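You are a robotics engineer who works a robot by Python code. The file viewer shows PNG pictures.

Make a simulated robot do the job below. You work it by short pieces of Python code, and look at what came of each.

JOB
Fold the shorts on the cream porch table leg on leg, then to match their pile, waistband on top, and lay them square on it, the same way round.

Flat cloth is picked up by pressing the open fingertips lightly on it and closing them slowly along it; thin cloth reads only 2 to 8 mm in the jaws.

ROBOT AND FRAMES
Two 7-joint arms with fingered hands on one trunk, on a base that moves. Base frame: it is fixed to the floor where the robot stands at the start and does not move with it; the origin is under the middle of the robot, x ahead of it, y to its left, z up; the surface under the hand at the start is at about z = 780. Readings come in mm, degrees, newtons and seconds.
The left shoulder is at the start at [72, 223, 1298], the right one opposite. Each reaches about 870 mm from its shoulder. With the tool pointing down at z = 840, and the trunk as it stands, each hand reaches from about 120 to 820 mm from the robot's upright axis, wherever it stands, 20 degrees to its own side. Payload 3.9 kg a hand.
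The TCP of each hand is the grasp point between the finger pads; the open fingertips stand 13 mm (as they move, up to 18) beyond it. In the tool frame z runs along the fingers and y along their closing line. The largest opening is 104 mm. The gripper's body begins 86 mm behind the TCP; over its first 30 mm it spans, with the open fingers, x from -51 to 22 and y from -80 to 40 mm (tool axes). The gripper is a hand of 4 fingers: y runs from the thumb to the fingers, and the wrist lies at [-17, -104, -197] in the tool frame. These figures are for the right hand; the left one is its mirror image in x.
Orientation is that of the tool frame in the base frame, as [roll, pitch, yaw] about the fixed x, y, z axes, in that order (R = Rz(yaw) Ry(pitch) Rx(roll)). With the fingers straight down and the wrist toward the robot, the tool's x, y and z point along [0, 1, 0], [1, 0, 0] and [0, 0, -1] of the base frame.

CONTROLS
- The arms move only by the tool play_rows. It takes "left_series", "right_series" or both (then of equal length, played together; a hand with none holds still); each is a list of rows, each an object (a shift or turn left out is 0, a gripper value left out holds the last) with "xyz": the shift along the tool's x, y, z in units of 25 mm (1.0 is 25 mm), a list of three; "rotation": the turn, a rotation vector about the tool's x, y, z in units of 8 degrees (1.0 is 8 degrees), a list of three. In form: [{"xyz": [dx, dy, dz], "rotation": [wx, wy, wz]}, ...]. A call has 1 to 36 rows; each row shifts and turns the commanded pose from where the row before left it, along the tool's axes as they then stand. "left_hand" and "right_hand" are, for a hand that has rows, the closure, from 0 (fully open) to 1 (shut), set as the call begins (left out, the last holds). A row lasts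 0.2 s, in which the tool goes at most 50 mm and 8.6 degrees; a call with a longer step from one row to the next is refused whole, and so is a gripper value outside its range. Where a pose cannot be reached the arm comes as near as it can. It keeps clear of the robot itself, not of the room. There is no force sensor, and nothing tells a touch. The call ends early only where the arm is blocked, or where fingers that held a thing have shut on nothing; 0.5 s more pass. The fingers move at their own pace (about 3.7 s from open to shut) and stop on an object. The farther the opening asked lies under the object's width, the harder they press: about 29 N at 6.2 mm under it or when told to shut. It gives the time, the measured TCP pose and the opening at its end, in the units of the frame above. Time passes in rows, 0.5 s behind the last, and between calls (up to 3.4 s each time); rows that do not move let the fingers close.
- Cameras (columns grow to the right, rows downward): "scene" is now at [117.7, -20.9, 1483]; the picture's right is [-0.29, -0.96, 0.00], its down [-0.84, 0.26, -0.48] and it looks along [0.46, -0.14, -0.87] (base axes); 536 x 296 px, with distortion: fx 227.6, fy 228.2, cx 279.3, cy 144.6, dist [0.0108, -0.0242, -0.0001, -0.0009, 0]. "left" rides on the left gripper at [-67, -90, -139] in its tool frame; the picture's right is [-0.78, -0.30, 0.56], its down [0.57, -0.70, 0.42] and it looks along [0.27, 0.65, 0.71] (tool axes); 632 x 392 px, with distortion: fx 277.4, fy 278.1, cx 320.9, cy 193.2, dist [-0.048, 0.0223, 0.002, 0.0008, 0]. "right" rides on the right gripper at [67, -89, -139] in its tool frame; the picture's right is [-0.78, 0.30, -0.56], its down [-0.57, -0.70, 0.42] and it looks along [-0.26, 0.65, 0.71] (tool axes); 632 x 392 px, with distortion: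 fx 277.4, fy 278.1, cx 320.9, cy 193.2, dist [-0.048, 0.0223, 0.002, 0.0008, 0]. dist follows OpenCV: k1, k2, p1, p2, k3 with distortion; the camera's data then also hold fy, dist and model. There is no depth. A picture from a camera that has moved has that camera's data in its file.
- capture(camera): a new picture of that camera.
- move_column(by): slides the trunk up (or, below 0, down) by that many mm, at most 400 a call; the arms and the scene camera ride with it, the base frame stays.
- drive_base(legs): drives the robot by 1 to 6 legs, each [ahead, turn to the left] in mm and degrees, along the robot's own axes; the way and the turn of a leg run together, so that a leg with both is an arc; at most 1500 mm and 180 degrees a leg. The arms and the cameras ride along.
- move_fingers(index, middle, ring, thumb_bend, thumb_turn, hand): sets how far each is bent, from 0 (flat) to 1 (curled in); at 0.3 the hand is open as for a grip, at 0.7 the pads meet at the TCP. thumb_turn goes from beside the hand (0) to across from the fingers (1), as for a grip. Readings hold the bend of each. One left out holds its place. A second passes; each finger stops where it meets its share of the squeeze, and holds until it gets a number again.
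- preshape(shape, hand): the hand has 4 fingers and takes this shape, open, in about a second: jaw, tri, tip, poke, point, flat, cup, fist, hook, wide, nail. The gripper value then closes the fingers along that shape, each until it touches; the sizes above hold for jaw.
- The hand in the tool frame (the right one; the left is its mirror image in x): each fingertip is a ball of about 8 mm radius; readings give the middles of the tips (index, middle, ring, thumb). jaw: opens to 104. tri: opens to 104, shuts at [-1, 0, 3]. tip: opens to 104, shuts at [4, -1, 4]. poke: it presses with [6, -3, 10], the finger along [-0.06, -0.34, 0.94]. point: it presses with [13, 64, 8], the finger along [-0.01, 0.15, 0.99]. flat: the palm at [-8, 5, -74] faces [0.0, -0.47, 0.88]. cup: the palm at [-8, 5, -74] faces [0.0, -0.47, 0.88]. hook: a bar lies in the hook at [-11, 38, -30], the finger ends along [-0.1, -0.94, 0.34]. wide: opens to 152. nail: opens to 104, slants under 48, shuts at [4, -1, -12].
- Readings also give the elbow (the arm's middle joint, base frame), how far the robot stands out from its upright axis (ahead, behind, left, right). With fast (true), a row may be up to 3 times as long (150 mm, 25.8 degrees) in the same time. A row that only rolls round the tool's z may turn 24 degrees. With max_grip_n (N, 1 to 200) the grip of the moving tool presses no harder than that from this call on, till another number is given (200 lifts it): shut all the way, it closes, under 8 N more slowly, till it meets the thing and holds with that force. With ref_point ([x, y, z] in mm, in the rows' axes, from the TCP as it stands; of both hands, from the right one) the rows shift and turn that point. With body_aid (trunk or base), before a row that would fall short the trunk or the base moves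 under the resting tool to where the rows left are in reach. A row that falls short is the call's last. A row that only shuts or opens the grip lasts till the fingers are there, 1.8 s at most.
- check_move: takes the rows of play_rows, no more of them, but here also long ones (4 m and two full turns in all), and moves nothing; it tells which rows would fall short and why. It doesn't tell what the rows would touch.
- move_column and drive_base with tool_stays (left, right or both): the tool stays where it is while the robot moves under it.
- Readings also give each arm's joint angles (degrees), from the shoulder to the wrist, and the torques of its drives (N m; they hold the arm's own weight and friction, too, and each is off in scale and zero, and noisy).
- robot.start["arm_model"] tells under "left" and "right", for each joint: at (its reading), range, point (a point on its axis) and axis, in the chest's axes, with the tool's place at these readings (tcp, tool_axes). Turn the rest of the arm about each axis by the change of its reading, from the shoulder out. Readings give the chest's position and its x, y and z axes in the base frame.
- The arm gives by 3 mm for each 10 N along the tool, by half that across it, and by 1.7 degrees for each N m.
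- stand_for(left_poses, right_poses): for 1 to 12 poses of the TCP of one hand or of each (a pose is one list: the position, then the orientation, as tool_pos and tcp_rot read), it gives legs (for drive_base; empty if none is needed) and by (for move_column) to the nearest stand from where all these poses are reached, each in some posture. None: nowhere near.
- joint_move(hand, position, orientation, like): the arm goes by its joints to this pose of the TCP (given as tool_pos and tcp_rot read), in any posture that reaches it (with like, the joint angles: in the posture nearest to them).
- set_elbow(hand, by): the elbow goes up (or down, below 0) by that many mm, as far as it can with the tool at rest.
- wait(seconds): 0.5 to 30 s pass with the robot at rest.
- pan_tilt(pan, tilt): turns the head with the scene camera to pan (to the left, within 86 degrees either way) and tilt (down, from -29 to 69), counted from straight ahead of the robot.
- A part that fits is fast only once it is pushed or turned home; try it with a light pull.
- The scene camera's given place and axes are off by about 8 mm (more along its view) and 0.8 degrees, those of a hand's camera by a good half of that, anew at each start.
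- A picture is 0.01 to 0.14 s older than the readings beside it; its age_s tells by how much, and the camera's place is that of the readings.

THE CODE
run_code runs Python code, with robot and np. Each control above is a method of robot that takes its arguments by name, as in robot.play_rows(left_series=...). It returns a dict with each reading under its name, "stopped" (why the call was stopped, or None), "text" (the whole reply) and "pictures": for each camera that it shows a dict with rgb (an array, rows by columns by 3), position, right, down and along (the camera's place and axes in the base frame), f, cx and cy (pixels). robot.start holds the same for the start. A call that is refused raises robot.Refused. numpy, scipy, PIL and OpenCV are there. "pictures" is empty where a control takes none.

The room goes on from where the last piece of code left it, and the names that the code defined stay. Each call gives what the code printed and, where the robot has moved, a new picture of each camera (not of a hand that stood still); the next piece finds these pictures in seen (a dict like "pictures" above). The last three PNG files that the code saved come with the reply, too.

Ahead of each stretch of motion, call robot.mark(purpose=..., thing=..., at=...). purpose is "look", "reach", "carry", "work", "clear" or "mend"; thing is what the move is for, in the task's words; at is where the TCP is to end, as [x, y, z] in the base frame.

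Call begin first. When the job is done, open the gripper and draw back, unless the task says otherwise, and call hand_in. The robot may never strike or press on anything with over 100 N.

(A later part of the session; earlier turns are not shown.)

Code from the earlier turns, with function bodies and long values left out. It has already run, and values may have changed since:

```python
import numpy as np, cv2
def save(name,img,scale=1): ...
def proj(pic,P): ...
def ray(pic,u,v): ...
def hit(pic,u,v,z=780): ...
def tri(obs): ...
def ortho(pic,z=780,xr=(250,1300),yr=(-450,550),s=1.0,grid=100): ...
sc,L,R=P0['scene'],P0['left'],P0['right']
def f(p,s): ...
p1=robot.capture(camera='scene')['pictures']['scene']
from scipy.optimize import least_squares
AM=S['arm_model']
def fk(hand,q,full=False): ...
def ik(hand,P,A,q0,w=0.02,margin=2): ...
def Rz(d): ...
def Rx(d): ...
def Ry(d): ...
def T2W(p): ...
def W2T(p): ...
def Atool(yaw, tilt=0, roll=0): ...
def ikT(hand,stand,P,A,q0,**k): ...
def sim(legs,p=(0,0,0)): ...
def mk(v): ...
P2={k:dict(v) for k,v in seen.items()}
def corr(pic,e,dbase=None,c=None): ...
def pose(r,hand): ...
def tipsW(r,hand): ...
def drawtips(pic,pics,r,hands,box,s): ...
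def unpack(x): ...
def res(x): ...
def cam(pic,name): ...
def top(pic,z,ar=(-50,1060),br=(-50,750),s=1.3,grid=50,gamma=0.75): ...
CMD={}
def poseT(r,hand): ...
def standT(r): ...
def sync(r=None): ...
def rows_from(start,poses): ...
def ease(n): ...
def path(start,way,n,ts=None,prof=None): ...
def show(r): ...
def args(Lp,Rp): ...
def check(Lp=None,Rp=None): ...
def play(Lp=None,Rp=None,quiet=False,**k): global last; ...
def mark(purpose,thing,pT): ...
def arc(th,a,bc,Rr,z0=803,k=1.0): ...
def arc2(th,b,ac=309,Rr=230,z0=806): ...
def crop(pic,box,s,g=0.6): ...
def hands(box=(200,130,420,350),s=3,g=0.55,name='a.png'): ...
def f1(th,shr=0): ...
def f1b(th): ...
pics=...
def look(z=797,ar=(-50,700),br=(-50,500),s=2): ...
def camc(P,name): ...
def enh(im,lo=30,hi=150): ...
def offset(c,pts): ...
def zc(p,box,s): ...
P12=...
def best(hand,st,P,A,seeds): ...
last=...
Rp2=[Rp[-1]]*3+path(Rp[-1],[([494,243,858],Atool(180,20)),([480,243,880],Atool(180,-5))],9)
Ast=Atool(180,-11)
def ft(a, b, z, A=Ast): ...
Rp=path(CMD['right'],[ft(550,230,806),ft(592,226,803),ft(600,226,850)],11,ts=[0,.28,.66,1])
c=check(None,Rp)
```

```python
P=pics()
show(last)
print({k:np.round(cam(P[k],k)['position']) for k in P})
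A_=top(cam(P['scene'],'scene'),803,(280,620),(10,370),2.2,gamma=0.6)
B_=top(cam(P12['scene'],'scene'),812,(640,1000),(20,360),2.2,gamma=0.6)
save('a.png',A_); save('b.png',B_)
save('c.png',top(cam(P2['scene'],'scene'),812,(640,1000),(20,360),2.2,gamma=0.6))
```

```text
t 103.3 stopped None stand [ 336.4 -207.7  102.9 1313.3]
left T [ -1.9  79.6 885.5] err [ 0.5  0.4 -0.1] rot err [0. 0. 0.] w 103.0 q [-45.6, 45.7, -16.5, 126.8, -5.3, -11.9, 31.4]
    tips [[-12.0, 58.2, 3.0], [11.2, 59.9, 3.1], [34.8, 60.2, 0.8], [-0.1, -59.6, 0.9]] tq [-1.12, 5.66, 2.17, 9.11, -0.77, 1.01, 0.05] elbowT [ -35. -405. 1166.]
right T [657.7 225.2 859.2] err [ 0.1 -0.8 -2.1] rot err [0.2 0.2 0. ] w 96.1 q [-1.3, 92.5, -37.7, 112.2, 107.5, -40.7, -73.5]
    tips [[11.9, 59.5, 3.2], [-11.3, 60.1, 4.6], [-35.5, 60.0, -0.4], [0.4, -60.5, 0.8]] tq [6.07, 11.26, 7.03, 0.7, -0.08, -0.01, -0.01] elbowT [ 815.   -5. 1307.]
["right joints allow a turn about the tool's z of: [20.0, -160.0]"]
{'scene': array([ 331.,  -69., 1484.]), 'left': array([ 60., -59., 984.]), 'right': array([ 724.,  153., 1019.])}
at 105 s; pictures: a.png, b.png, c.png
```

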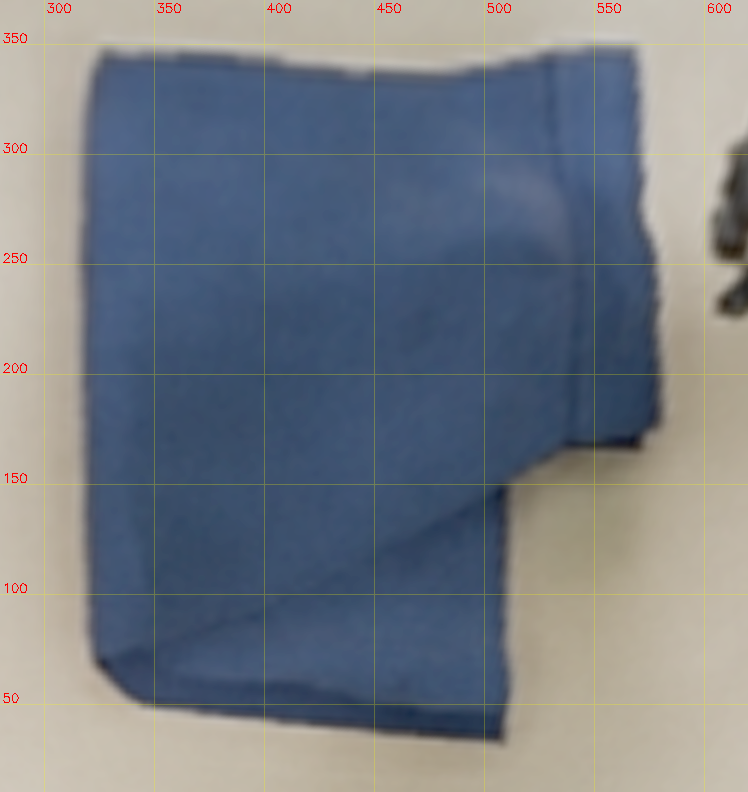

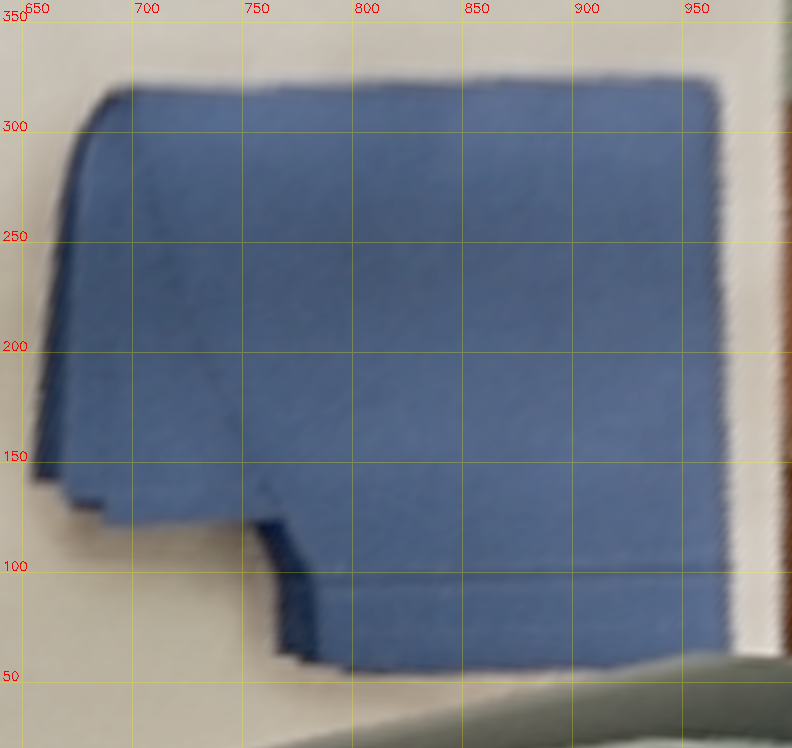

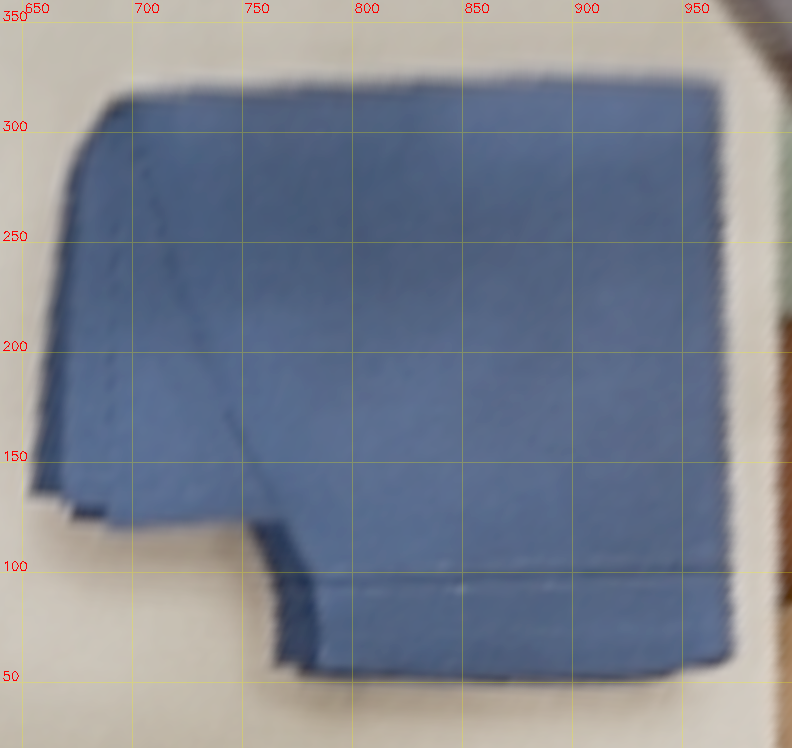

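```python
def margin(hd,q):
    rg=np.array(AM[hd]['range']); return np.minimum(q-rg[:,0],rg[:,1]-q)
def run(hd,st,poses,q):
    out=[]
    for P_,A_ in poses:
        q,e,a=ikT(hd,st,P_,A_,q,margin=3); out.append((q,e,a))
    return out
def summ(hd,o): return 'err %.0f/%.0f'%(max(x[1] for x in o),max(x[2] for x in o))+' j2min %.0f j4 %.0f..%.0f j6min %.0f j7max %.0f'%(min(x[0][1] for x in o),min(x[0][3] for x in o),max(x[0][3] for x in o),min(x[0][5] for x in o),max(abs(x[0][6]) for x in o))
def pick(b,dz): return [((335,b,805+dz),Atool(180,-4)),((440,b,920+dz),Atool(180,-4)),((540,b,1060+dz),Atool(180,-4))]
def lay(a,dz): return [((a,40,1060+dz),Atool(91,-5)),((a,110,1010+dz),Atool(91,-10)),((a,200,915+dz),Atool(91,-20)),((a,280,850+dz),Atool(91,-28))]
for z in [1313,1400]:
  for st in [(700,-250,145,z),(700,-300,145,z),(620,-300,135,z),(760,-300,150,z)]:
    print('pick',st,'L',summ('left',run('left',st,pick(110,0),np.array([25,10,-50,80,-10,-85,95.]))),'| R',summ('right',run('right',st,pick(305,-10),np.array([20,40,-35,85,55,-55,-10.]))))
for z in [1350,1450]:
  for st in [(700,-250,80,z),(700,-300,80,z),(620,-300,70,z),(760,-300,85,z),(760,-350,85,z)]:
    print('lay',st,'L',summ('left',run('left',st,lay(738,0),np.array([5,20,-50,130,-5,-95,70.]))),'| R',summ('right',run('right',st,lay(933,-10),np.array([0,45,-35,130,10,-90,50.]))))
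```

```text
pick (700, -250, 145, 1313) L err 49/11 j2min -20 j4 59..96 j6min -112 j7max 103 | R err 0/0 j2min 35 j4 71..128 j6min -74 j7max 16
pick (700, -300, 145, 1313) L err 0/0 j2min -20 j4 38..86 j6min -112 j7max 145 | R err 0/0 j2min 34 j4 58..117 j6min -73 j7max 29
pick (620, -300, 135, 1313) L err 65/16 j2min -20 j4 56..89 j6min -112 j7max 111 | R err 0/0 j2min 32 j4 64..117 j6min -75 j7max 32
pick (760, -300, 150, 1313) L err 1/0 j2min -20 j4 25..85 j6min -107 j7max 138 | R err 0/0 j2min 31 j4 46..115 j6min -73 j7max 31
pick (700, -250, 145, 1400) L err 19/5 j2min -20 j4 29..84 j6min -112 j7max 112 | R err 0/0 j2min 24 j4 44..122 j6min -62 j7max 34
pick (700, -300, 145, 1400) L err 18/2 j2min -20 j4 26..80 j6min -101 j7max 148 | R err 128/18 j2min 22 j4 5..21 j6min -80 j7max 78
pick (620, -300, 135, 1400) L err 0/0 j2min -20 j4 25..79 j6min -112 j7max 154 | R err 1/0 j2min 17 j4 22..112 j6min -59 j7max 62
pick (760, -300, 150, 1400) L err 37/4 j2min -20 j4 24..79 j6min -91 j7max 143 | R err 122/17 j2min 23 j4 5..21 j6min -77 j7max 73
lay (700, -250, 80, 1350) L err 0/0 j2min 1 j4 73..136 j6min -112 j7max 57 | R err 39/4 j2min -20 j4 63..141 j6min -93 j7max 16
lay (700, -300, 80, 1350) L err 0/0 j2min 2 j4 60..134 j6min -112 j7max 56 | R err 7/1 j2min -20 j4 43..141 j6min -95 j7max 16
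lay (620, -300, 70, 1350) L err 0/0 j2min -4 j4 59..125 j6min -112 j7max 57 | R err 6/1 j2min 6 j4 21..141 j6min -87 j7max 21
lay (760, -300, 85, 1350) L err 0/0 j2min 7 j4 62..141 j6min -110 j7max 56 | R err 10/1 j2min -20 j4 51..141 j6min -90 j7max 9
lay (760, -350, 85, 1350) L err 0/0 j2min 7 j4 43..137 j6min -109 j7max 62 | R err 0/0 j2min 4 j4 26..141 j6min -97 j7max 28
lay (700, -250, 80, 1450) L err 0/0 j2min 7 j4 53..129 j6min -100 j7max 79 | R err 0/0 j2min 4 j4 37..141 j6min -74 j7max 16
lay (700, -300, 80, 1450) L err 0/0 j2min -0 j4 26..126 j6min -98 j7max 75 | R err 16/2 j2min 6 j4 21..137 j6min -69 j7max 45
lay (620, -300, 70, 1450) L err 0/0 j2min 2 j4 26..119 j6min -104 j7max 82 | R err 45/5 j2min 4 j4 21..130 j6min -66 j7max 32
lay (760, -300, 85, 1450) L err 0/0 j2min 2 j4 30..131 j6min -93 j7max 70 | R err 4/0 j2min 6 j4 21..138 j6min -73 j7max 53
lay (760, -350, 85, 1450) L err 22/2 j2min 2 j4 21..127 j6min -91 j7max 67 | R err 34/4 j2min 6 j4 21..132 j6min -75 j7max 51
at 105 s; pictures: none, as the robot has not moved
```

```python
import time
def rodr(a,t):
    K=np.array([[0,-a[2],a[1]],[a[2],0,-a[0]],[-a[1],a[0],0]]); return np.eye(3)+np.sin(t)*K+(1-np.cos(t))*K@K
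MM={h:(np.array(AM[h]['point']),np.array(AM[h]['axis'])/np.linalg.norm(AM[h]['axis'],axis=1)[:,None],np.array(AM[h]['at']),np.array(AM[h]['tcp']),np.array(AM[h]['tool_axes']).T,np.array(AM[h]['range'])) for h in AM}
def fkJ(h,q):
    pt,ax,at,tcp,TAx,rg=MM[h]; Rm=np.eye(3);t=np.zeros(3);ps=[];as_=[]
    for i in range(7):
        ps.append(Rm@pt[i]+t); as_.append(Rm@ax[i]); Ri=rodr(ax[i],np.radians(q[i]-at[i])); t=t+Rm@(pt[i]-Ri@pt[i]); Rm=Rm@Ri
    P=Rm@tcp+t; ps=np.array(ps);as_=np.array(as_)
    return P,Rm@TAx,np.vstack([np.cross(as_,P-ps).T,300*as_.T])*np.pi/180,ps
def ik2(h,st,Pt,At,q,it=40):
    a,b,hd,z=st; Pt=Rz(-hd)@(np.array(Pt,float)-[a,b,z]); At=Rz(-hd)@At; rg=MM[h][5]; q=np.array(q,float)
    lo=rg[:,0].copy(); hi=rg[:,1].copy(); lo[3]=22
    for _ in range(it):
        P,A,J,ps=fkJ(h,q); D=At@A.T
        e=np.r_[Pt-P,150*np.array([D[2,1]-D[1,2],D[0,2]-D[2,0],D[1,0]-D[0,1]])]
        Ji=J.T@np.linalg.inv(J@J.T+0.3*np.eye(6))
        g=np.exp(-(q-lo)/15)-np.exp(-(hi-q)/15)
        dq=Ji@e+(np.eye(7)-Ji@J)@(6*g); dq*=min(1,12/(abs(dq).max()+1e-9)); q=np.clip(q+dq,lo,hi)
    return q,np.linalg.norm(e),np.minimum(q-lo,hi-q).min()
def score(h,st,poses,q):
    m=[];Q=[]
    for P_,A_ in poses:
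        q,e,mm=ik2(h,st,P_,A_,q); m.append(mm if e<4 else -e); Q.append(q)
    return min(m),Q
t0=time.time(); res_=[]
for a in [560,640,720]:
  for b in [-230,-300]:
    for hd in [105,118,130]:
      for z in [1313]:
        st=(a,b,hd,z)
        sl=score('left',st,[((335,110,805),Atool(180,-4)),((400,110,930),Atool(180,-4)),((440,110,1050),Atool(170,0))],[25,10,-50,80,-10,-85,95])
        sr=score('right',st,[((335,305,795),Atool(180,-4)),((400,305,920),Atool(180,-4)),((474,302,1040),Atool(170,0))],[30,30,-45,70,55,-50,-20])
        res_.append((round(min(sl[0],sr[0]),1),st,round(sl[0],1),round(sr[0],1),sl[1][0].round(),sl[1][-1].round()))
for x in sorted(res_,key=lambda x:-x[0])[:10]: print(x)
res_=[]
for a in [560,640,720]:
  for b in [-230,-300]:
    for hd in [60,72,85]:
      for z in [1313,1400]:
        st=(a,b,hd,z)
        sl=score('left',st,lay(738,0),[5,20,-50,130,-5,-95,70]); sr=score('right',st,lay(933,-10),[0,45,-35,130,10,-90,50])
        res_.append((round(min(sl[0],sr[0]),1),st,round(sl[0],1),round(sr[0],1)))
for x in sorted(res_,key=lambda x:-x[0])[:10]: print(x)
print(time.time()-t0)
```

```text
(np.float64(2.1), (720, -230, 130, 1313), np.float64(2.1), np.float64(25.6), array([ 18.,  11., -52.,  81., -11., -91., 105.]), array([   7.,  -19.,  -45.,  105.,  -50., -113.,   65.]))
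(np.float64(0.0), (640, -230, 118, 1313), np.float64(0.0), np.float64(26.0), array([  5.,  10., -47.,  91., -21., -98., 109.]), array([  -5.,  -23.,  -49.,  109.,  -63., -114.,   69.]))
(np.float64(-10.7), (640, -230, 130, 1313), np.float64(-10.7), np.float64(17.1), array([ 15.,   5., -57.,  81., -16., -96., 109.]), array([   1.,  -23.,  -56.,  101.,  -56., -115.,   71.]))
(np.float64(-14.1), (640, -300, 118, 1313), np.float64(-12.0), np.float64(-14.1), array([ 19.,   7., -49.,  77., -12., -96., 113.]), array([  13.,  -23.,  -41.,   95.,  -52., -115.,   75.]))
(np.float64(-15.4), (640, -230, 105, 1313), np.float64(0.8), np.float64(-15.4), array([ -6.,  15., -38., 100., -22., -99., 111.]), array([ -11.,  -22.,  -42.,  118.,  -69., -114.,   68.]))
(np.float64(-18.4), (720, -300, 130, 1313), np.float64(-14.6), np.float64(-18.4), array([ 32.,   5., -56.,  64.,  -2., -87., 109.]), array([  27.,  -14.,  -44.,   92.,  -32., -115.,   78.]))
(np.float64(-18.9), (640, -300, 130, 1313), np.float64(-18.9), np.float64(29.5), array([ 30.,  -1., -62.,  65.,  -4., -93., 115.]), array([  22.,  -23.,  -50.,   87.,  -40., -115.,   82.]))
(np.float64(-19.7), (720, -230, 118, 1313), np.float64(2.9), np.float64(-19.7), array([  7.,  18., -42.,  91., -13., -93., 105.]), array([   0.,  -18.,  -37.,  114.,  -57., -112.,   62.]))
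(np.float64(-28.9), (560, -230, 105, 1313), np.float64(-28.9), np.float64(28.6), array([  -7.,    6.,  -43.,   96.,  -30., -102.,  114.]), array([ -14.,  -23.,  -52.,  109.,  -73., -115.,   77.]))
(np.float64(-40.9), (560, -230, 118, 1313), np.float64(-40.9), np.float64(18.3), array([   3.,    2.,  -53.,   87.,  -26., -101.,  114.]), array([  -9.,  -23.,  -60.,  101.,  -67., -115.,   78.]))
(np.float64(1.8), (560, -300, 72, 1313), np.float64(1.8), np.float64(2.1))
(np.float64(0.7), (560, -230, 72, 1400), np.float64(9.7), np.float64(0.7))
(np.float64(0.1), (720, -230, 60, 1400), np.float64(0.1), np.float64(2.1))
(np.float64(-6.4), (640, -230, 60, 1400), np.float64(13.4), np.float64(-6.4))
(np.float64(-11.6), (560, -230, 60, 1313), np.float64(1.6), np.float64(-11.6))
(np.float64(-14.1), (640, -300, 85, 1400), np.float64(-7.0), np.float64(-14.1))
(np.float64(-16.8), (720, -300, 72, 1400), np.float64(7.4), np.float64(-16.8))
(np.float64(-17.6), (560, -230, 60, 1400), np.float64(11.1), np.float64(-17.6))
(np.float64(-19.9), (720, -300, 85, 1400), np.float64(13.7), np.float64(-19.9))
(np.float64(-20.1), (640, -300, 72, 1400), np.float64(11.0), np.float64(-20.1))
2.4622678756713867
at 105 s; pictures: none, as the robot has not moved
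```

```python
def lay(a,dz,t0=-12,t1=-18): return [((a,25,1025+dz),Atool(91,t0)),((a,110,965+dz),Atool(91,t0)),((a,200,890+dz),Atool(91,t1)),((a,276,848+dz),Atool(91,t1))]
res_=[]
for a in [680,740,800]:
  for b in [-220,-260,-300]:
    for hd in [70,80,90]:
      for z in [1313,1370,1420]:
        st=(a,b,hd,z)
        sl=score('left',st,lay(738,0),[5,20,-50,130,-5,-95,70]); sr=score('right',st,lay(933,-10),[0,45,-35,130,10,-90,50])
        sp=None
        res_.append((round(min(sl[0],sr[0]),1),st,round(sl[0],1),round(sr[0],1),sr[1][0].round(),sr[1][-1].round()))
for x in sorted(res_,key=lambda x:-x[0])[:12]: print(x)
res_=[]
for a in [680,740,800]:
  for b in [-220,-260,-300]:
    for hd in [125,135,145]:
      for z in [1250,1313,1370]:
        st=(a,b,hd,z)
        sl=score('left',st,[((335,110,805),Atool(180,-4)),((380,110,900),Atool(180,-4))],[25,10,-50,80,-10,-85,95])
        sr=score('right',st,[((335,305,795),Atool(180,-4)),((380,305,890),Atool(180,-4))],[30,30,-45,70,55,-50,-20])
        res_.append((round(min(sl[0],sr[0]),1),st,round(sl[0],1),round(sr[0],1)))
for x in sorted(res_,key=lambda x:-x[0])[:24]: print(x)
```

```text
(np.float64(7.9), (740, -300, 80, 1420), np.float64(13.0), np.float64(7.9), array([ -8.,  43., -44., 136.,   5., -80.,  45.]), array([ 41.,  15., -61.,  48.,  36., -48.,  36.]))
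(np.float64(7.0), (680, -260, 70, 1420), np.float64(15.0), np.float64(7.0), array([ -8.,  47., -43., 137.,  12., -75.,  37.]), array([ 42.,  12., -64.,  48.,  39., -47.,  29.]))
(np.float64(7.0), (680, -300, 80, 1420), np.float64(14.4), np.float64(7.0), array([-13.,  50., -34., 137.,  14., -73.,  41.]), array([ 39.,  19., -58.,  49.,  40., -47.,  29.]))
(np.float64(6.2), (680, -300, 70, 1370), np.float64(8.8), np.float64(6.2), array([  3.,  44., -40., 138.,  20., -85.,  37.]), array([ 50.,  12., -65.,  46.,  46., -50.,  27.]))
(np.float64(6.2), (740, -260, 70, 1420), np.float64(6.2), np.float64(8.1), array([ -4.,  40., -53., 136.,   3., -81.,  42.]), array([ 43.,   8., -69.,  48.,  36., -48.,  37.]))
(np.float64(5.8), (800, -300, 80, 1420), np.float64(5.8), np.float64(10.9), array([ -3.,  35., -54., 133.,  -2., -86.,  50.]), array([ 44.,   9., -68.,  45.,  36., -48.,  44.]))
(np.float64(5.7), (800, -300, 90, 1420), np.float64(10.9), np.float64(5.7), array([-15.,  39., -46., 138.,  -5., -83.,  53.]), array([ 31.,  21., -54.,  61.,  26., -54.,  45.]))
(np.float64(3.3), (740, -220, 70, 1420), np.float64(5.4), np.float64(3.3), array([-13.,  43., -53., 141.,  -2., -79.,  41.]), array([ 34.,  13., -63.,  62.,  26., -53.,  39.]))
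(np.float64(3.1), (740, -260, 80, 1420), np.float64(10.8), np.float64(3.1), array([-17.,  45., -45., 141.,  -0., -78.,  45.]), array([ 31.,  20., -57.,  63.,  27., -53.,  39.]))
(np.float64(3.1), (800, -260, 80, 1420), np.float64(3.1), np.float64(6.5), array([-11.,  36., -56., 137.,  -8., -84.,  49.]), array([ 34.,  14., -61.,  60.,  25., -54.,  46.]))
(np.float64(2.9), (740, -300, 70, 1370), np.float64(2.9), np.float64(7.2), array([  6.,  37., -50., 137.,  12., -90.,  43.]), array([ 51.,   7., -70.,  46.,  44., -51.,  35.]))
(np.float64(2.8), (740, -300, 90, 1420), np.float64(17.6), np.float64(2.8), array([-22.,  48., -35., 141.,   3., -76.,  50.]), array([ 28.,  26., -50.,  63.,  29., -52.,  39.]))
(np.float64(19.8), (740, -220, 145, 1370), np.float64(19.8), np.float64(30.3))
(np.float64(16.7), (800, -220, 145, 1313), np.float64(16.7), np.float64(26.3))
(np.float64(15.6), (680, -220, 145, 1370), np.float64(15.6), np.float64(46.5))
(np.float64(15.6), (740, -260, 145, 1370), np.float64(15.6), np.float64(15.7))
(np.float64(15.4), (800, -300, 145, 1250), np.float64(17.2), np.float64(15.4))
(np.float64(14.7), (740, -260, 145, 1313), np.float64(14.7), np.float64(36.8))
(np.float64(14.5), (680, -260, 135, 1370), np.float64(14.5), np.float64(19.8))
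(np.float64(13.6), (680, -220, 135, 1370), np.float64(13.6), np.float64(33.5))
(np.float64(13.6), (740, -300, 145, 1313), np.float64(13.6), np.float64(22.9))
(np.float64(13.3), (680, -260, 145, 1370), np.float64(13.3), np.float64(37.4))
(np.float64(12.1), (740, -300, 145, 1250), np.float64(12.1), np.float64(40.2))
(np.float64(11.8), (740, -220, 145, 1313), np.float64(11.8), np.float64(46.1))
(np.float64(11.6), (800, -260, 145, 1250), np.float64(11.6), np.float64(32.0))
(np.float64(11.1), (680, -300, 145, 1313), np.float64(11.1), np.float64(41.9))
(np.float64(10.7), (740, -260, 135, 1313), np.float64(10.7), np.float64(15.9))
(np.float64(10.6), (680, -220, 125, 1370), np.float64(12.8), np.float64(10.6))
(np.float64(10.3), (680, -260, 145, 1313), np.float64(10.3), np.float64(46.5))
(np.float64(9.8), (740, -220, 135, 1313), np.float64(9.8), np.float64(31.0))
(np.float64(9.4), (680, -300, 135, 1313), np.float64(9.4), np.float64(25.6))
(np.float64(9.4), (800, -260, 145, 1313), np.float64(20.1), np.float64(9.4))
(np.float64(8.3), (800, -220, 145, 1250), np.float64(8.3), np.float64(42.2))
(np.float64(8.2), (680, -300, 145, 1250), np.float64(8.2), np.float64(47.2))
(np.float64(8.1), (680, -220, 145, 1313), np.float64(8.1), np.float64(39.8))
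(np.float64(8.0), (680, -220, 125, 1313), np.float64(8.0), np.float64(33.9))
at 105 s; pictures: none, as the robot has not moved
```

```python
stA=standT(last); stB=np.array([740,-280,144.])
def rel(Pt,At,sfrom,sto):
    d=sto[2]-sfrom[2]; c0=np.array([sfrom[0],sfrom[1],0]); c1=np.array([sto[0],sto[1],0])
    return (c1+Rz(d)@(np.array(Pt,float)-c0),Rz(d)@At)
Ap=Atool(180,-4)
tL=rel([340,110,895],Ap,stB,stA); tR=rel([340,312,885],Ap,stB,stA); print(tL[0].round(),tR[0].round())
sync()
n=18
Lp=path(CMD['left'],[([150,230,925],Atool(112,8)),tL],n); Rp=path(CMD['right'],[([560,340,915],Atool(160,-7)),tR],n)
c=check(Lp,Rp)
def mk(v): return [[-60,77],[v[0],0],[v[1],144-stA[2]-77]]
v=least_squares(lambda v: sim(mk(v),stA[:3])[-1][:2]-stB[:2],[-280,-95]).x
legs=[[float(round(a)),float(round(b,1))] for a,b in mk(v)]; print(legs,sim(legs,stA[:3])[[49,99,149]].round())
```

```text
[291. 349. 895.] [424. 501. 885.]
every row is in reach
left fingertips at the last pose, as now bent (base frame): [[676.0, -16.0, 891.0], [663.0, -35.0, 889.0], [650.0, -55.0, 892.0], [770.0, -89.0, 901.0]]
right fingertips at the last pose, as now bent (base frame): [[772.0, 136.0, 876.0], [784.0, 156.0, 875.0], [796.0, 176.0, 879.0], [879.0, 83.0, 887.0]]
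[[-60.0, 77.0], [-246.0, 0.0], [-122.0, -35.9]] [[ 380. -242.  180.]
 [ 626. -243.  180.]
 [ 740. -280.  144.]]
at 107 s; pictures: scene
```

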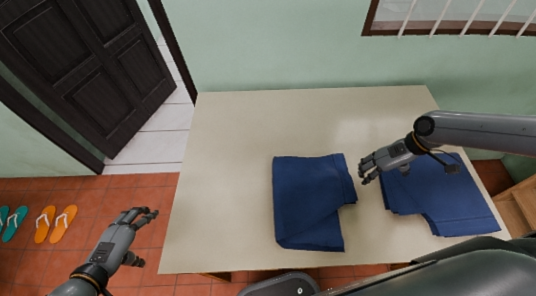

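```python
cr=cam(R,'right'); cs=cam(P2['scene'],'scene')
print('far wall',hit(cr,*f((885,275),2.5),0).round(),hit(cr,*f((970,340),2.5),0).round(),'shelf foot',hit(cs,*f((1490,690),3),0).round(),hit(cam(p1,'scene'),*f((560,118),3),0).round())
save('b.png',top(cam(sc,'scene'),0,(200,1500),(-900,100),0.7,grid=100))
mark("reach","folded shorts",[340,312,885])
r=play(Lp,Rp,left_hand=0.5,right_hand=0.5)
```

```text
far wall [2062. -514.    0.] [2047. -923.    0.] shelf foot [1731.   86.    0.] [ 2043. -1679.     0.]
t 111.5 stopped None stand [ 335.7 -207.3  102.9 1312.6]
left T [289.6 349.8 897.2] err [-1.8  0.6  2.2] rot err [ 0.2 -0.1  0. ] w 51.1 q [38.7, -4.0, -56.6, 67.7, -2.6, -94.9, 98.3]
    tips [[-9.6, 33.2, 3.7], [11.5, 33.5, 3.7], [32.3, 34.4, 1.6], [-0.3, -34.4, 2.6]] tq [11.12, -6.41, 2.13, 8.82, -1.66, 0.17, -0.01] elbowT [ 125.    9. 1095.]
right T [424.4 502.1 883.1] err [ 0.1  0.7 -1.9] rot err [-0.3 -0.2 -0.3] w 51.5 q [42.9, 45.8, -52.0, 71.4, 70.0, -45.2, -10.5]
    tips [[9.9, 33.2, 4.7], [-10.8, 34.6, 4.2], [-32.0, 34.1, 0.3], [-0.1, -34.7, 2.2]] tq [16.18, 6.93, 7.61, 3.48, -0.65, 0.76, 0.07] elbowT [ 653.  150. 1179.]
["left joints allow a turn about the tool's z of: [160.0, -10.0]", "right joints allow a turn about the tool's z of: [20.0, -30.0]"]
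at 111 s; pictures: scene, right, left, b.png
```

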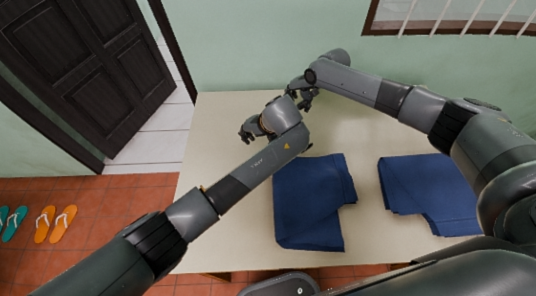

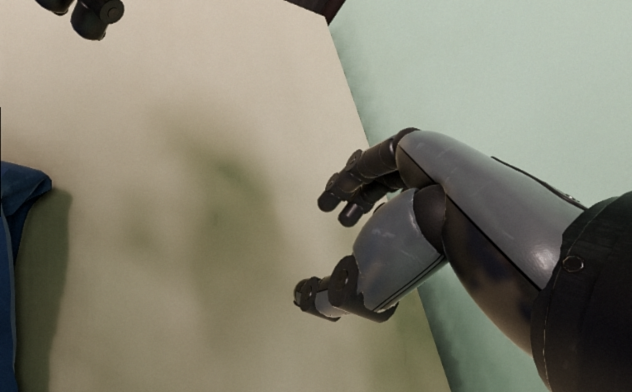

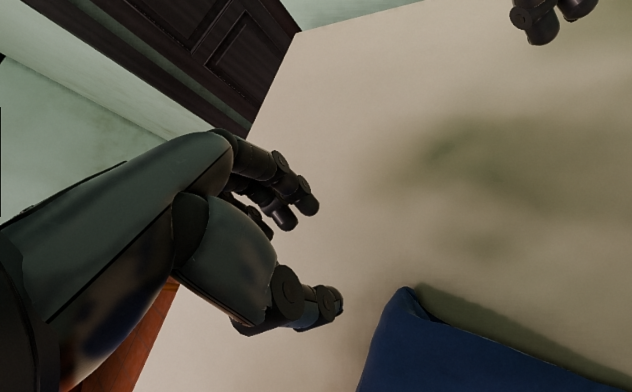

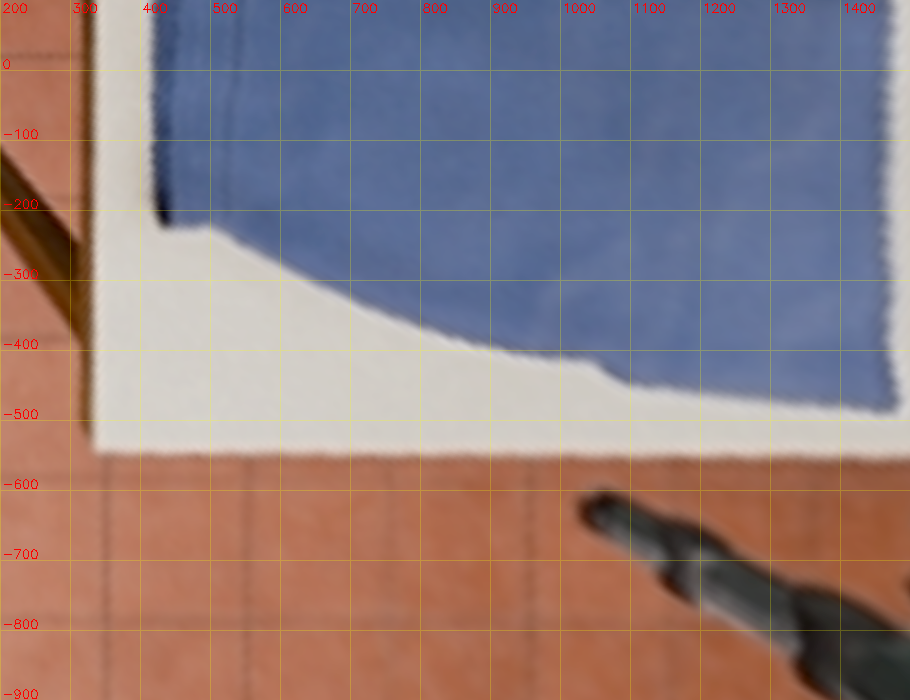

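```python
mark("reach","folded shorts",[340,312,885])
r=robot.drive_base(legs=legs); last=r; sync(); show(r)
P20=look(803,(250,1020),(-20,450),1.8)
```

```text
t 118.4 stopped None stand [ 740.1 -277.7  144.5 1312.3]
left T [335.8 108.  897.2] err [0. 0. 0.] rot err [0. 0. 0.] w 51.1 q [38.6, -4.0, -56.4, 67.8, -2.7, -95.0, 98.1]
    tips [[-9.6, 33.2, 3.7], [11.5, 33.5, 3.7], [32.3, 34.4, 1.6], [-0.3, -34.4, 2.6]] tq [11.35, -6.99, 1.99, 8.87, -1.44, 0.14, 0.0] elbowT [ 440. -256. 1094.]
right T [335.3 311.3 883. ] err [0. 0. 0.] rot err [0. 0. 0.] w 51.8 q [42.9, 45.8, -51.9, 71.5, 70.0, -45.3, -10.6]
    tips [[9.9, 33.2, 4.7], [-10.8, 34.6, 4.2], [-32.0, 34.1, 0.3], [-0.1, -34.7, 2.2]] tq [16.72, 6.98, 7.57, 2.93, -0.66, 0.54, 0.07] elbowT [ 740.  198. 1179.]
at 118 s; pictures: scene, right, left, a.png, c.png
```

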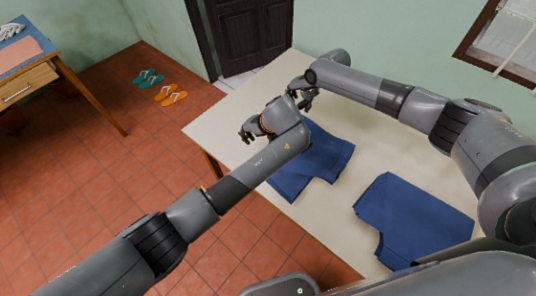

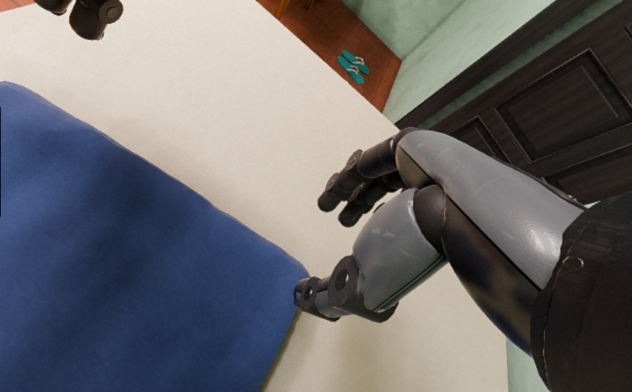

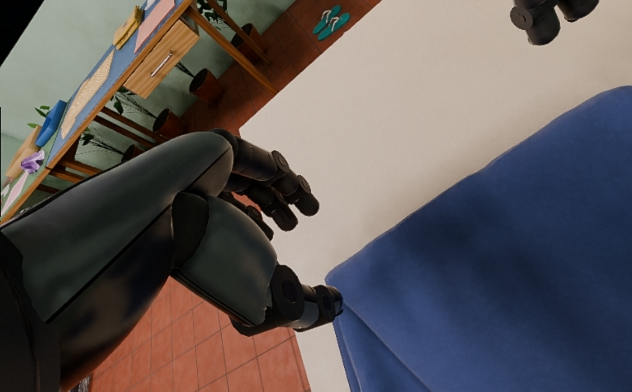

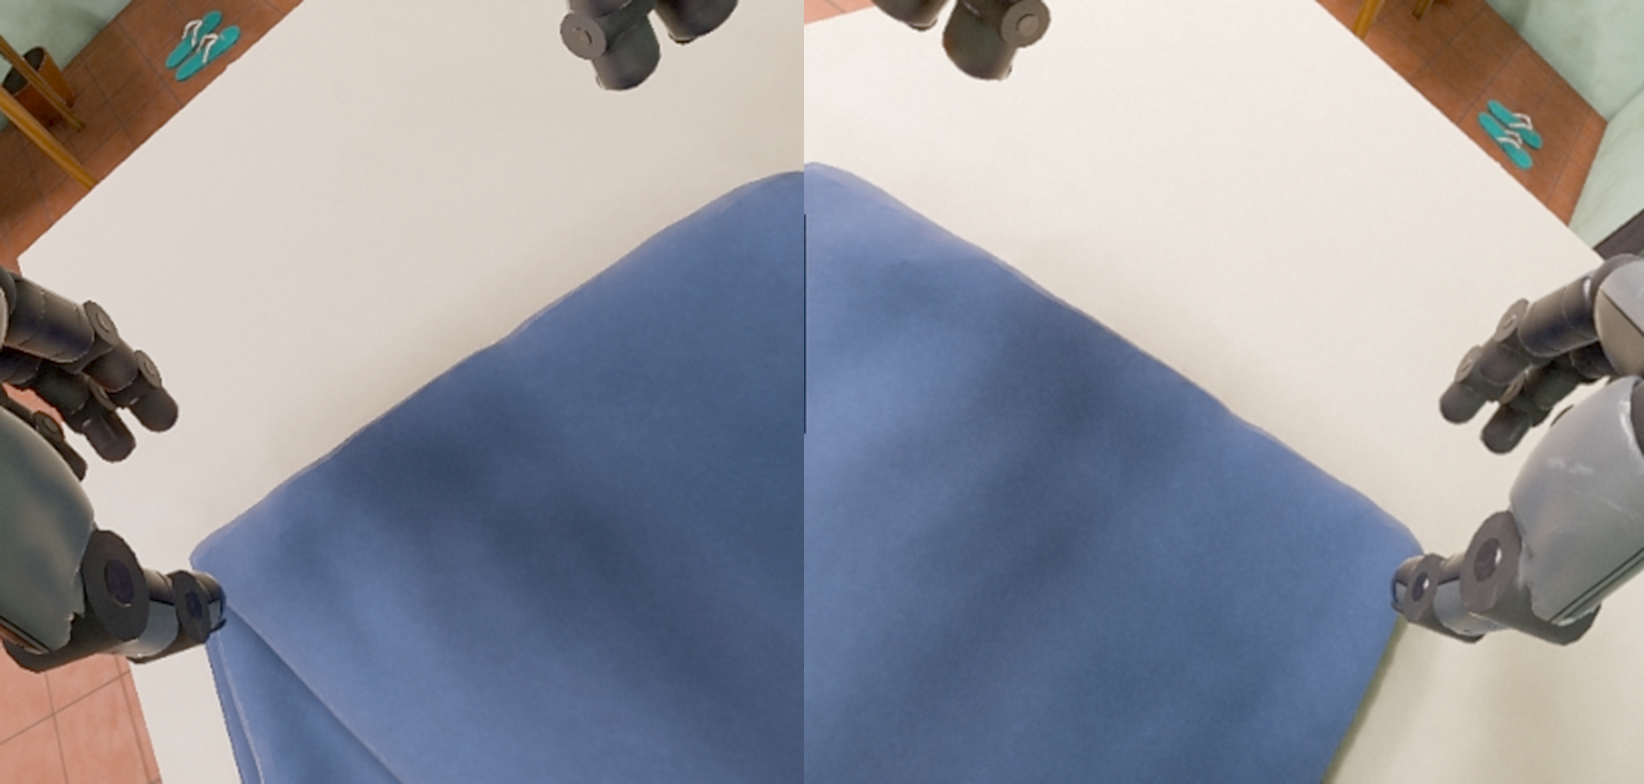

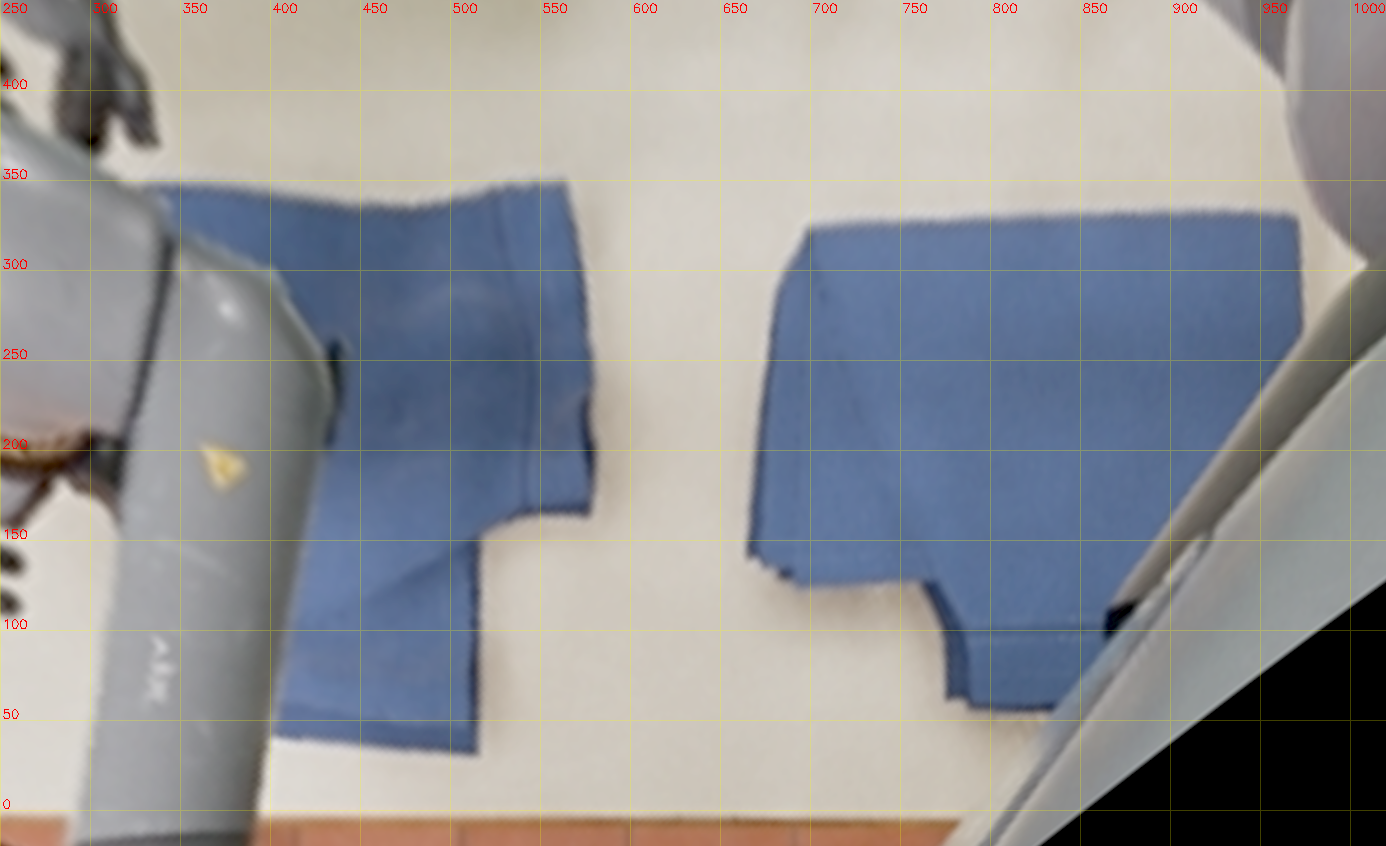

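```python
a_=top(cam(P20['left'],'left'),805,(250,450),(20,380),2.6,grid=25,gamma=0.6)
b_=top(cam(P20['right'],'right'),795,(250,450),(20,380),2.6,grid=25,gamma=0.6)
save('a.png',np.hstack([a_,b_]))
print(offset(cam(P20['left'],'left'),[((-3.1,5.1,788.7),zc((18,260),(230,0),2))]))
```

```text
(array([-1.6,  3.6,  1.6]), array([ 0.4, -0.7, -0.5,  1.2,  0.2]))
at 118 s; pictures: a.png
```

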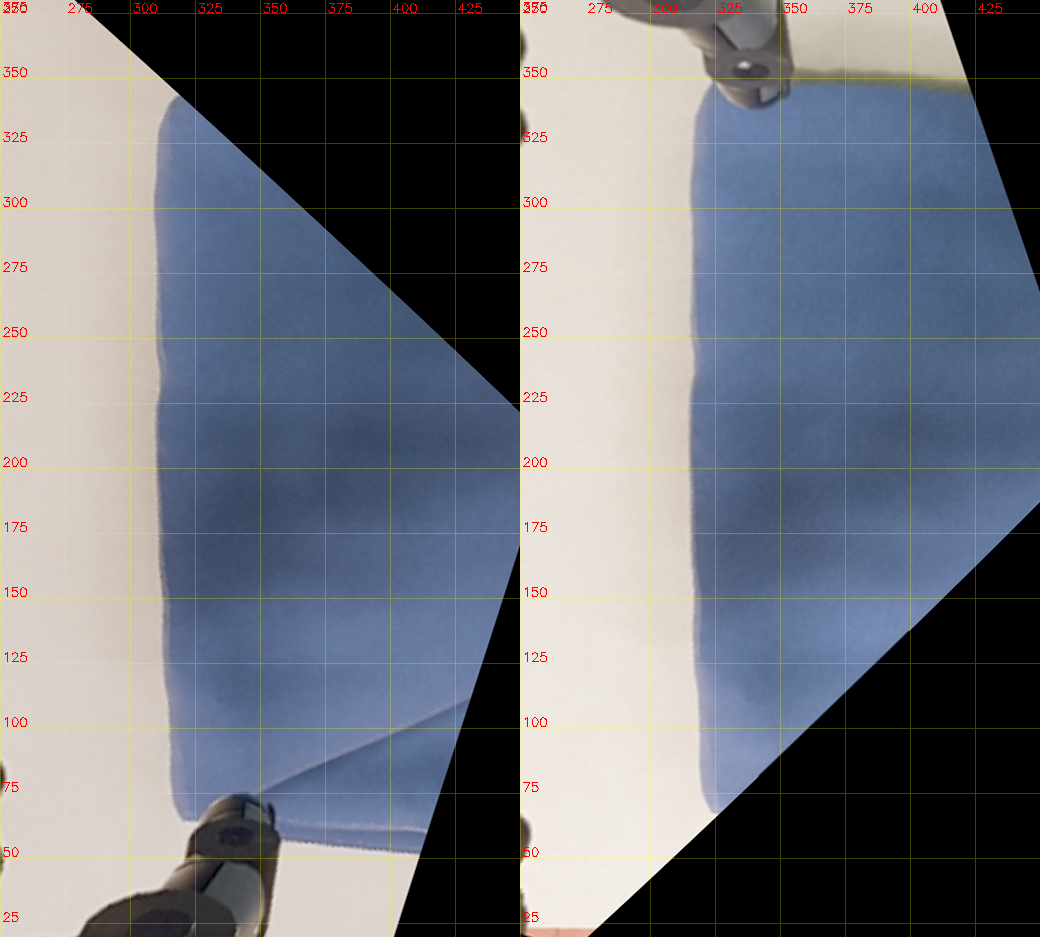

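```python
gL=np.array([334,116,803.]); gR=np.array([337,311,793.])
Lp=path(CMD['left'],[(gL+[0,0,35],Ap),(gL,Ap)],9); Rp=path(CMD['right'],[(gR+[0,0,35],Ap),(gR,Ap)],9)
c=check(Lp,Rp)
if 'every row is in reach' in c['text']:
    mark("reach","folded shorts, at the fold",gR)
    r=play(Lp,Rp)
    hands(box=(200,130,420,350))
```

```text
every row is in reach
left fingertips at the last pose, as now bent (base frame): [[766.0, -277.0, 797.0], [768.0, -297.0, 797.0], [771.0, -318.0, 800.0], [833.0, -276.0, 803.0]]
right fingertips at the last pose, as now bent (base frame): [[740.0, -103.0, 787.0], [737.0, -82.0, 787.0], [733.0, -61.0, 791.0], [806.0, -82.0, 794.0]]
t 120.7 stopped None stand [ 742.  -278.6  144.5 1311.8]
left T [335.  115.7 804.3] err [ 1.  -0.3  1.3] rot err [-0.   0.1  0. ] w 51.1 q [52.1, -2.4, -83.7, 51.2, 23.6, -78.0, 115.8]
    tips [[-9.6, 33.2, 3.7], [11.5, 33.5, 3.7], [32.3, 34.4, 1.6], [-0.3, -34.4, 2.6]] tq [11.66, -3.7, 2.73, 4.32, -1.16, -0.14, -0.04] elbowT [ 415. -227. 1131.]
right T [336.8 311.8 796.7] err [-0.2  0.8  3.7] rot err [ 0.2 -0.1 -0.3] w 53.6 q [43.1, 34.6, -54.0, 52.1, 73.8, -37.2, -22.3]
    tips [[9.9, 33.2, 4.7], [-10.8, 34.6, 4.2], [-32.0, 34.1, 0.3], [-0.1, -37.1, 2.4]] tq [14.47, 5.83, 4.3, 2.23, -0.53, 0.29, -0.03] elbowT [ 703.  167. 1150.]
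["left joints allow a turn about the tool's z of: [130.0, -10.0]", "right joints allow a turn about the tool's z of: [0.0, -10.0]"]
at 121 s; pictures: scene, right, left, a.png
```

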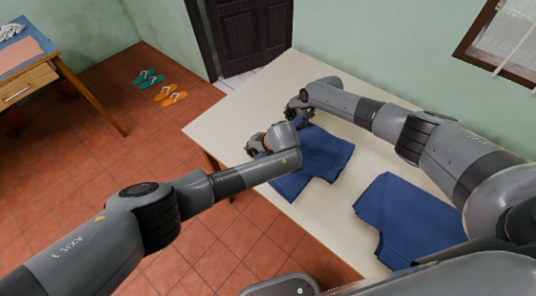

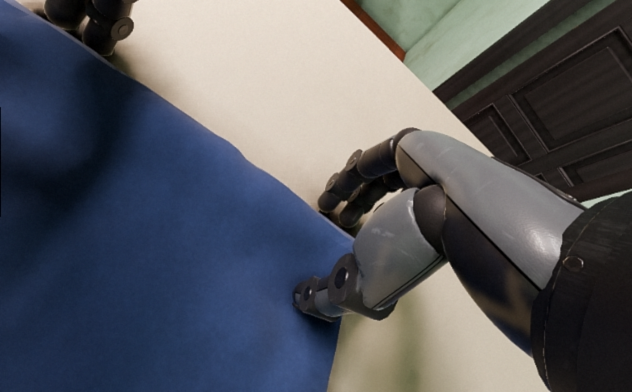

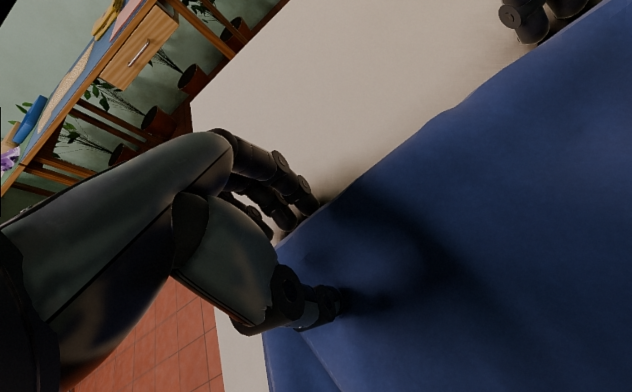

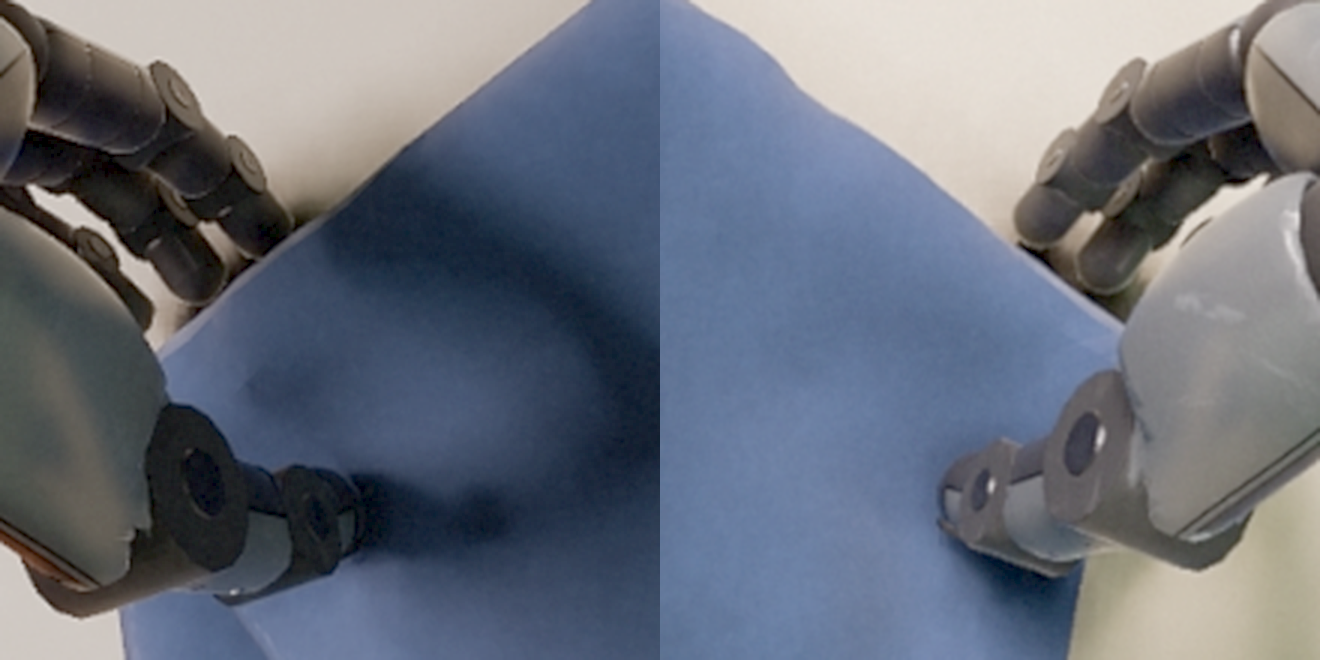

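```python
n=12; prof=np.clip(np.arange(1,n+1)/8.5,0,1)
Ag=Atool(180,-6)
gL=np.array([355,116,799.5]); gR=np.array([358,311,790.5])
ts=[0,.2,1]
Lp=path(CMD['left'],[([338,116,799.5],Ag),(gL,Ag)],n,ts=ts,prof=prof); Rp=path(CMD['right'],[([341,311,790.5],Ag),(gR,Ag)],n,ts=ts,prof=prof)
c=check(Lp,Rp)
if 'every row is in reach' in c['text']:
    mark("reach","folded shorts, pinch the fold",gR)
    r=play(Lp,Rp,left_hand=1.0,right_hand=1.0)
    P21=look(803,(250,1020),(-20,450),1.8)
```

```text
every row is in reach
left fingertips at the last pose, as now bent (base frame): [[787.0, -273.0, 792.0], [789.0, -294.0, 792.0], [792.0, -315.0, 795.0], [854.0, -273.0, 800.0]]
right fingertips at the last pose, as now bent (base frame): [[761.0, -100.0, 783.0], [758.0, -79.0, 783.0], [754.0, -58.0, 787.0], [828.0, -79.0, 791.0]]
t 123.6 stopped None stand [ 743.1 -279.9  144.5 1312.1]
left T [357.  116.7 803.4] err [2.  0.7 3.9] rot err [ 0.2  0.4 -0.2] w 6.5 q [57.7, -1.1, -92.8, 55.3, 34.5, -76.8, 121.9]
    tips [[-6.9, 7.9, 2.8], [11.3, 7.2, 3.9], [29.7, 2.5, -0.5], [0.2, -15.0, 2.0]] tq [9.24, -0.42, 1.89, 1.61, 0.03, -0.29, -0.15] elbowT [ 402. -219. 1150.]
right T [357.4 309.9 797. ] err [-0.6 -1.1  6.5] rot err [ 0.1  0.4 -0.2] w 1.4 q [40.7, 37.9, -54.3, 57.6, 71.9, -38.4, -19.1]
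    tips [[7.5, 3.7, 5.0], [-11.2, 3.5, 4.0], [-29.7, 1.9, 1.2], [0.3, -17.3, 1.4]] tq [10.33, 8.1, 3.86, 0.29, -0.77, -0.27, -0.22] elbowT [ 722.  174. 1149.]
["left joints allow a turn about the tool's z of: [130.0, -10.0]", "right joints allow a turn about the tool's z of: [10.0, -20.0]"]
at 124 s; pictures: scene, right, left, a.png, c.png
```

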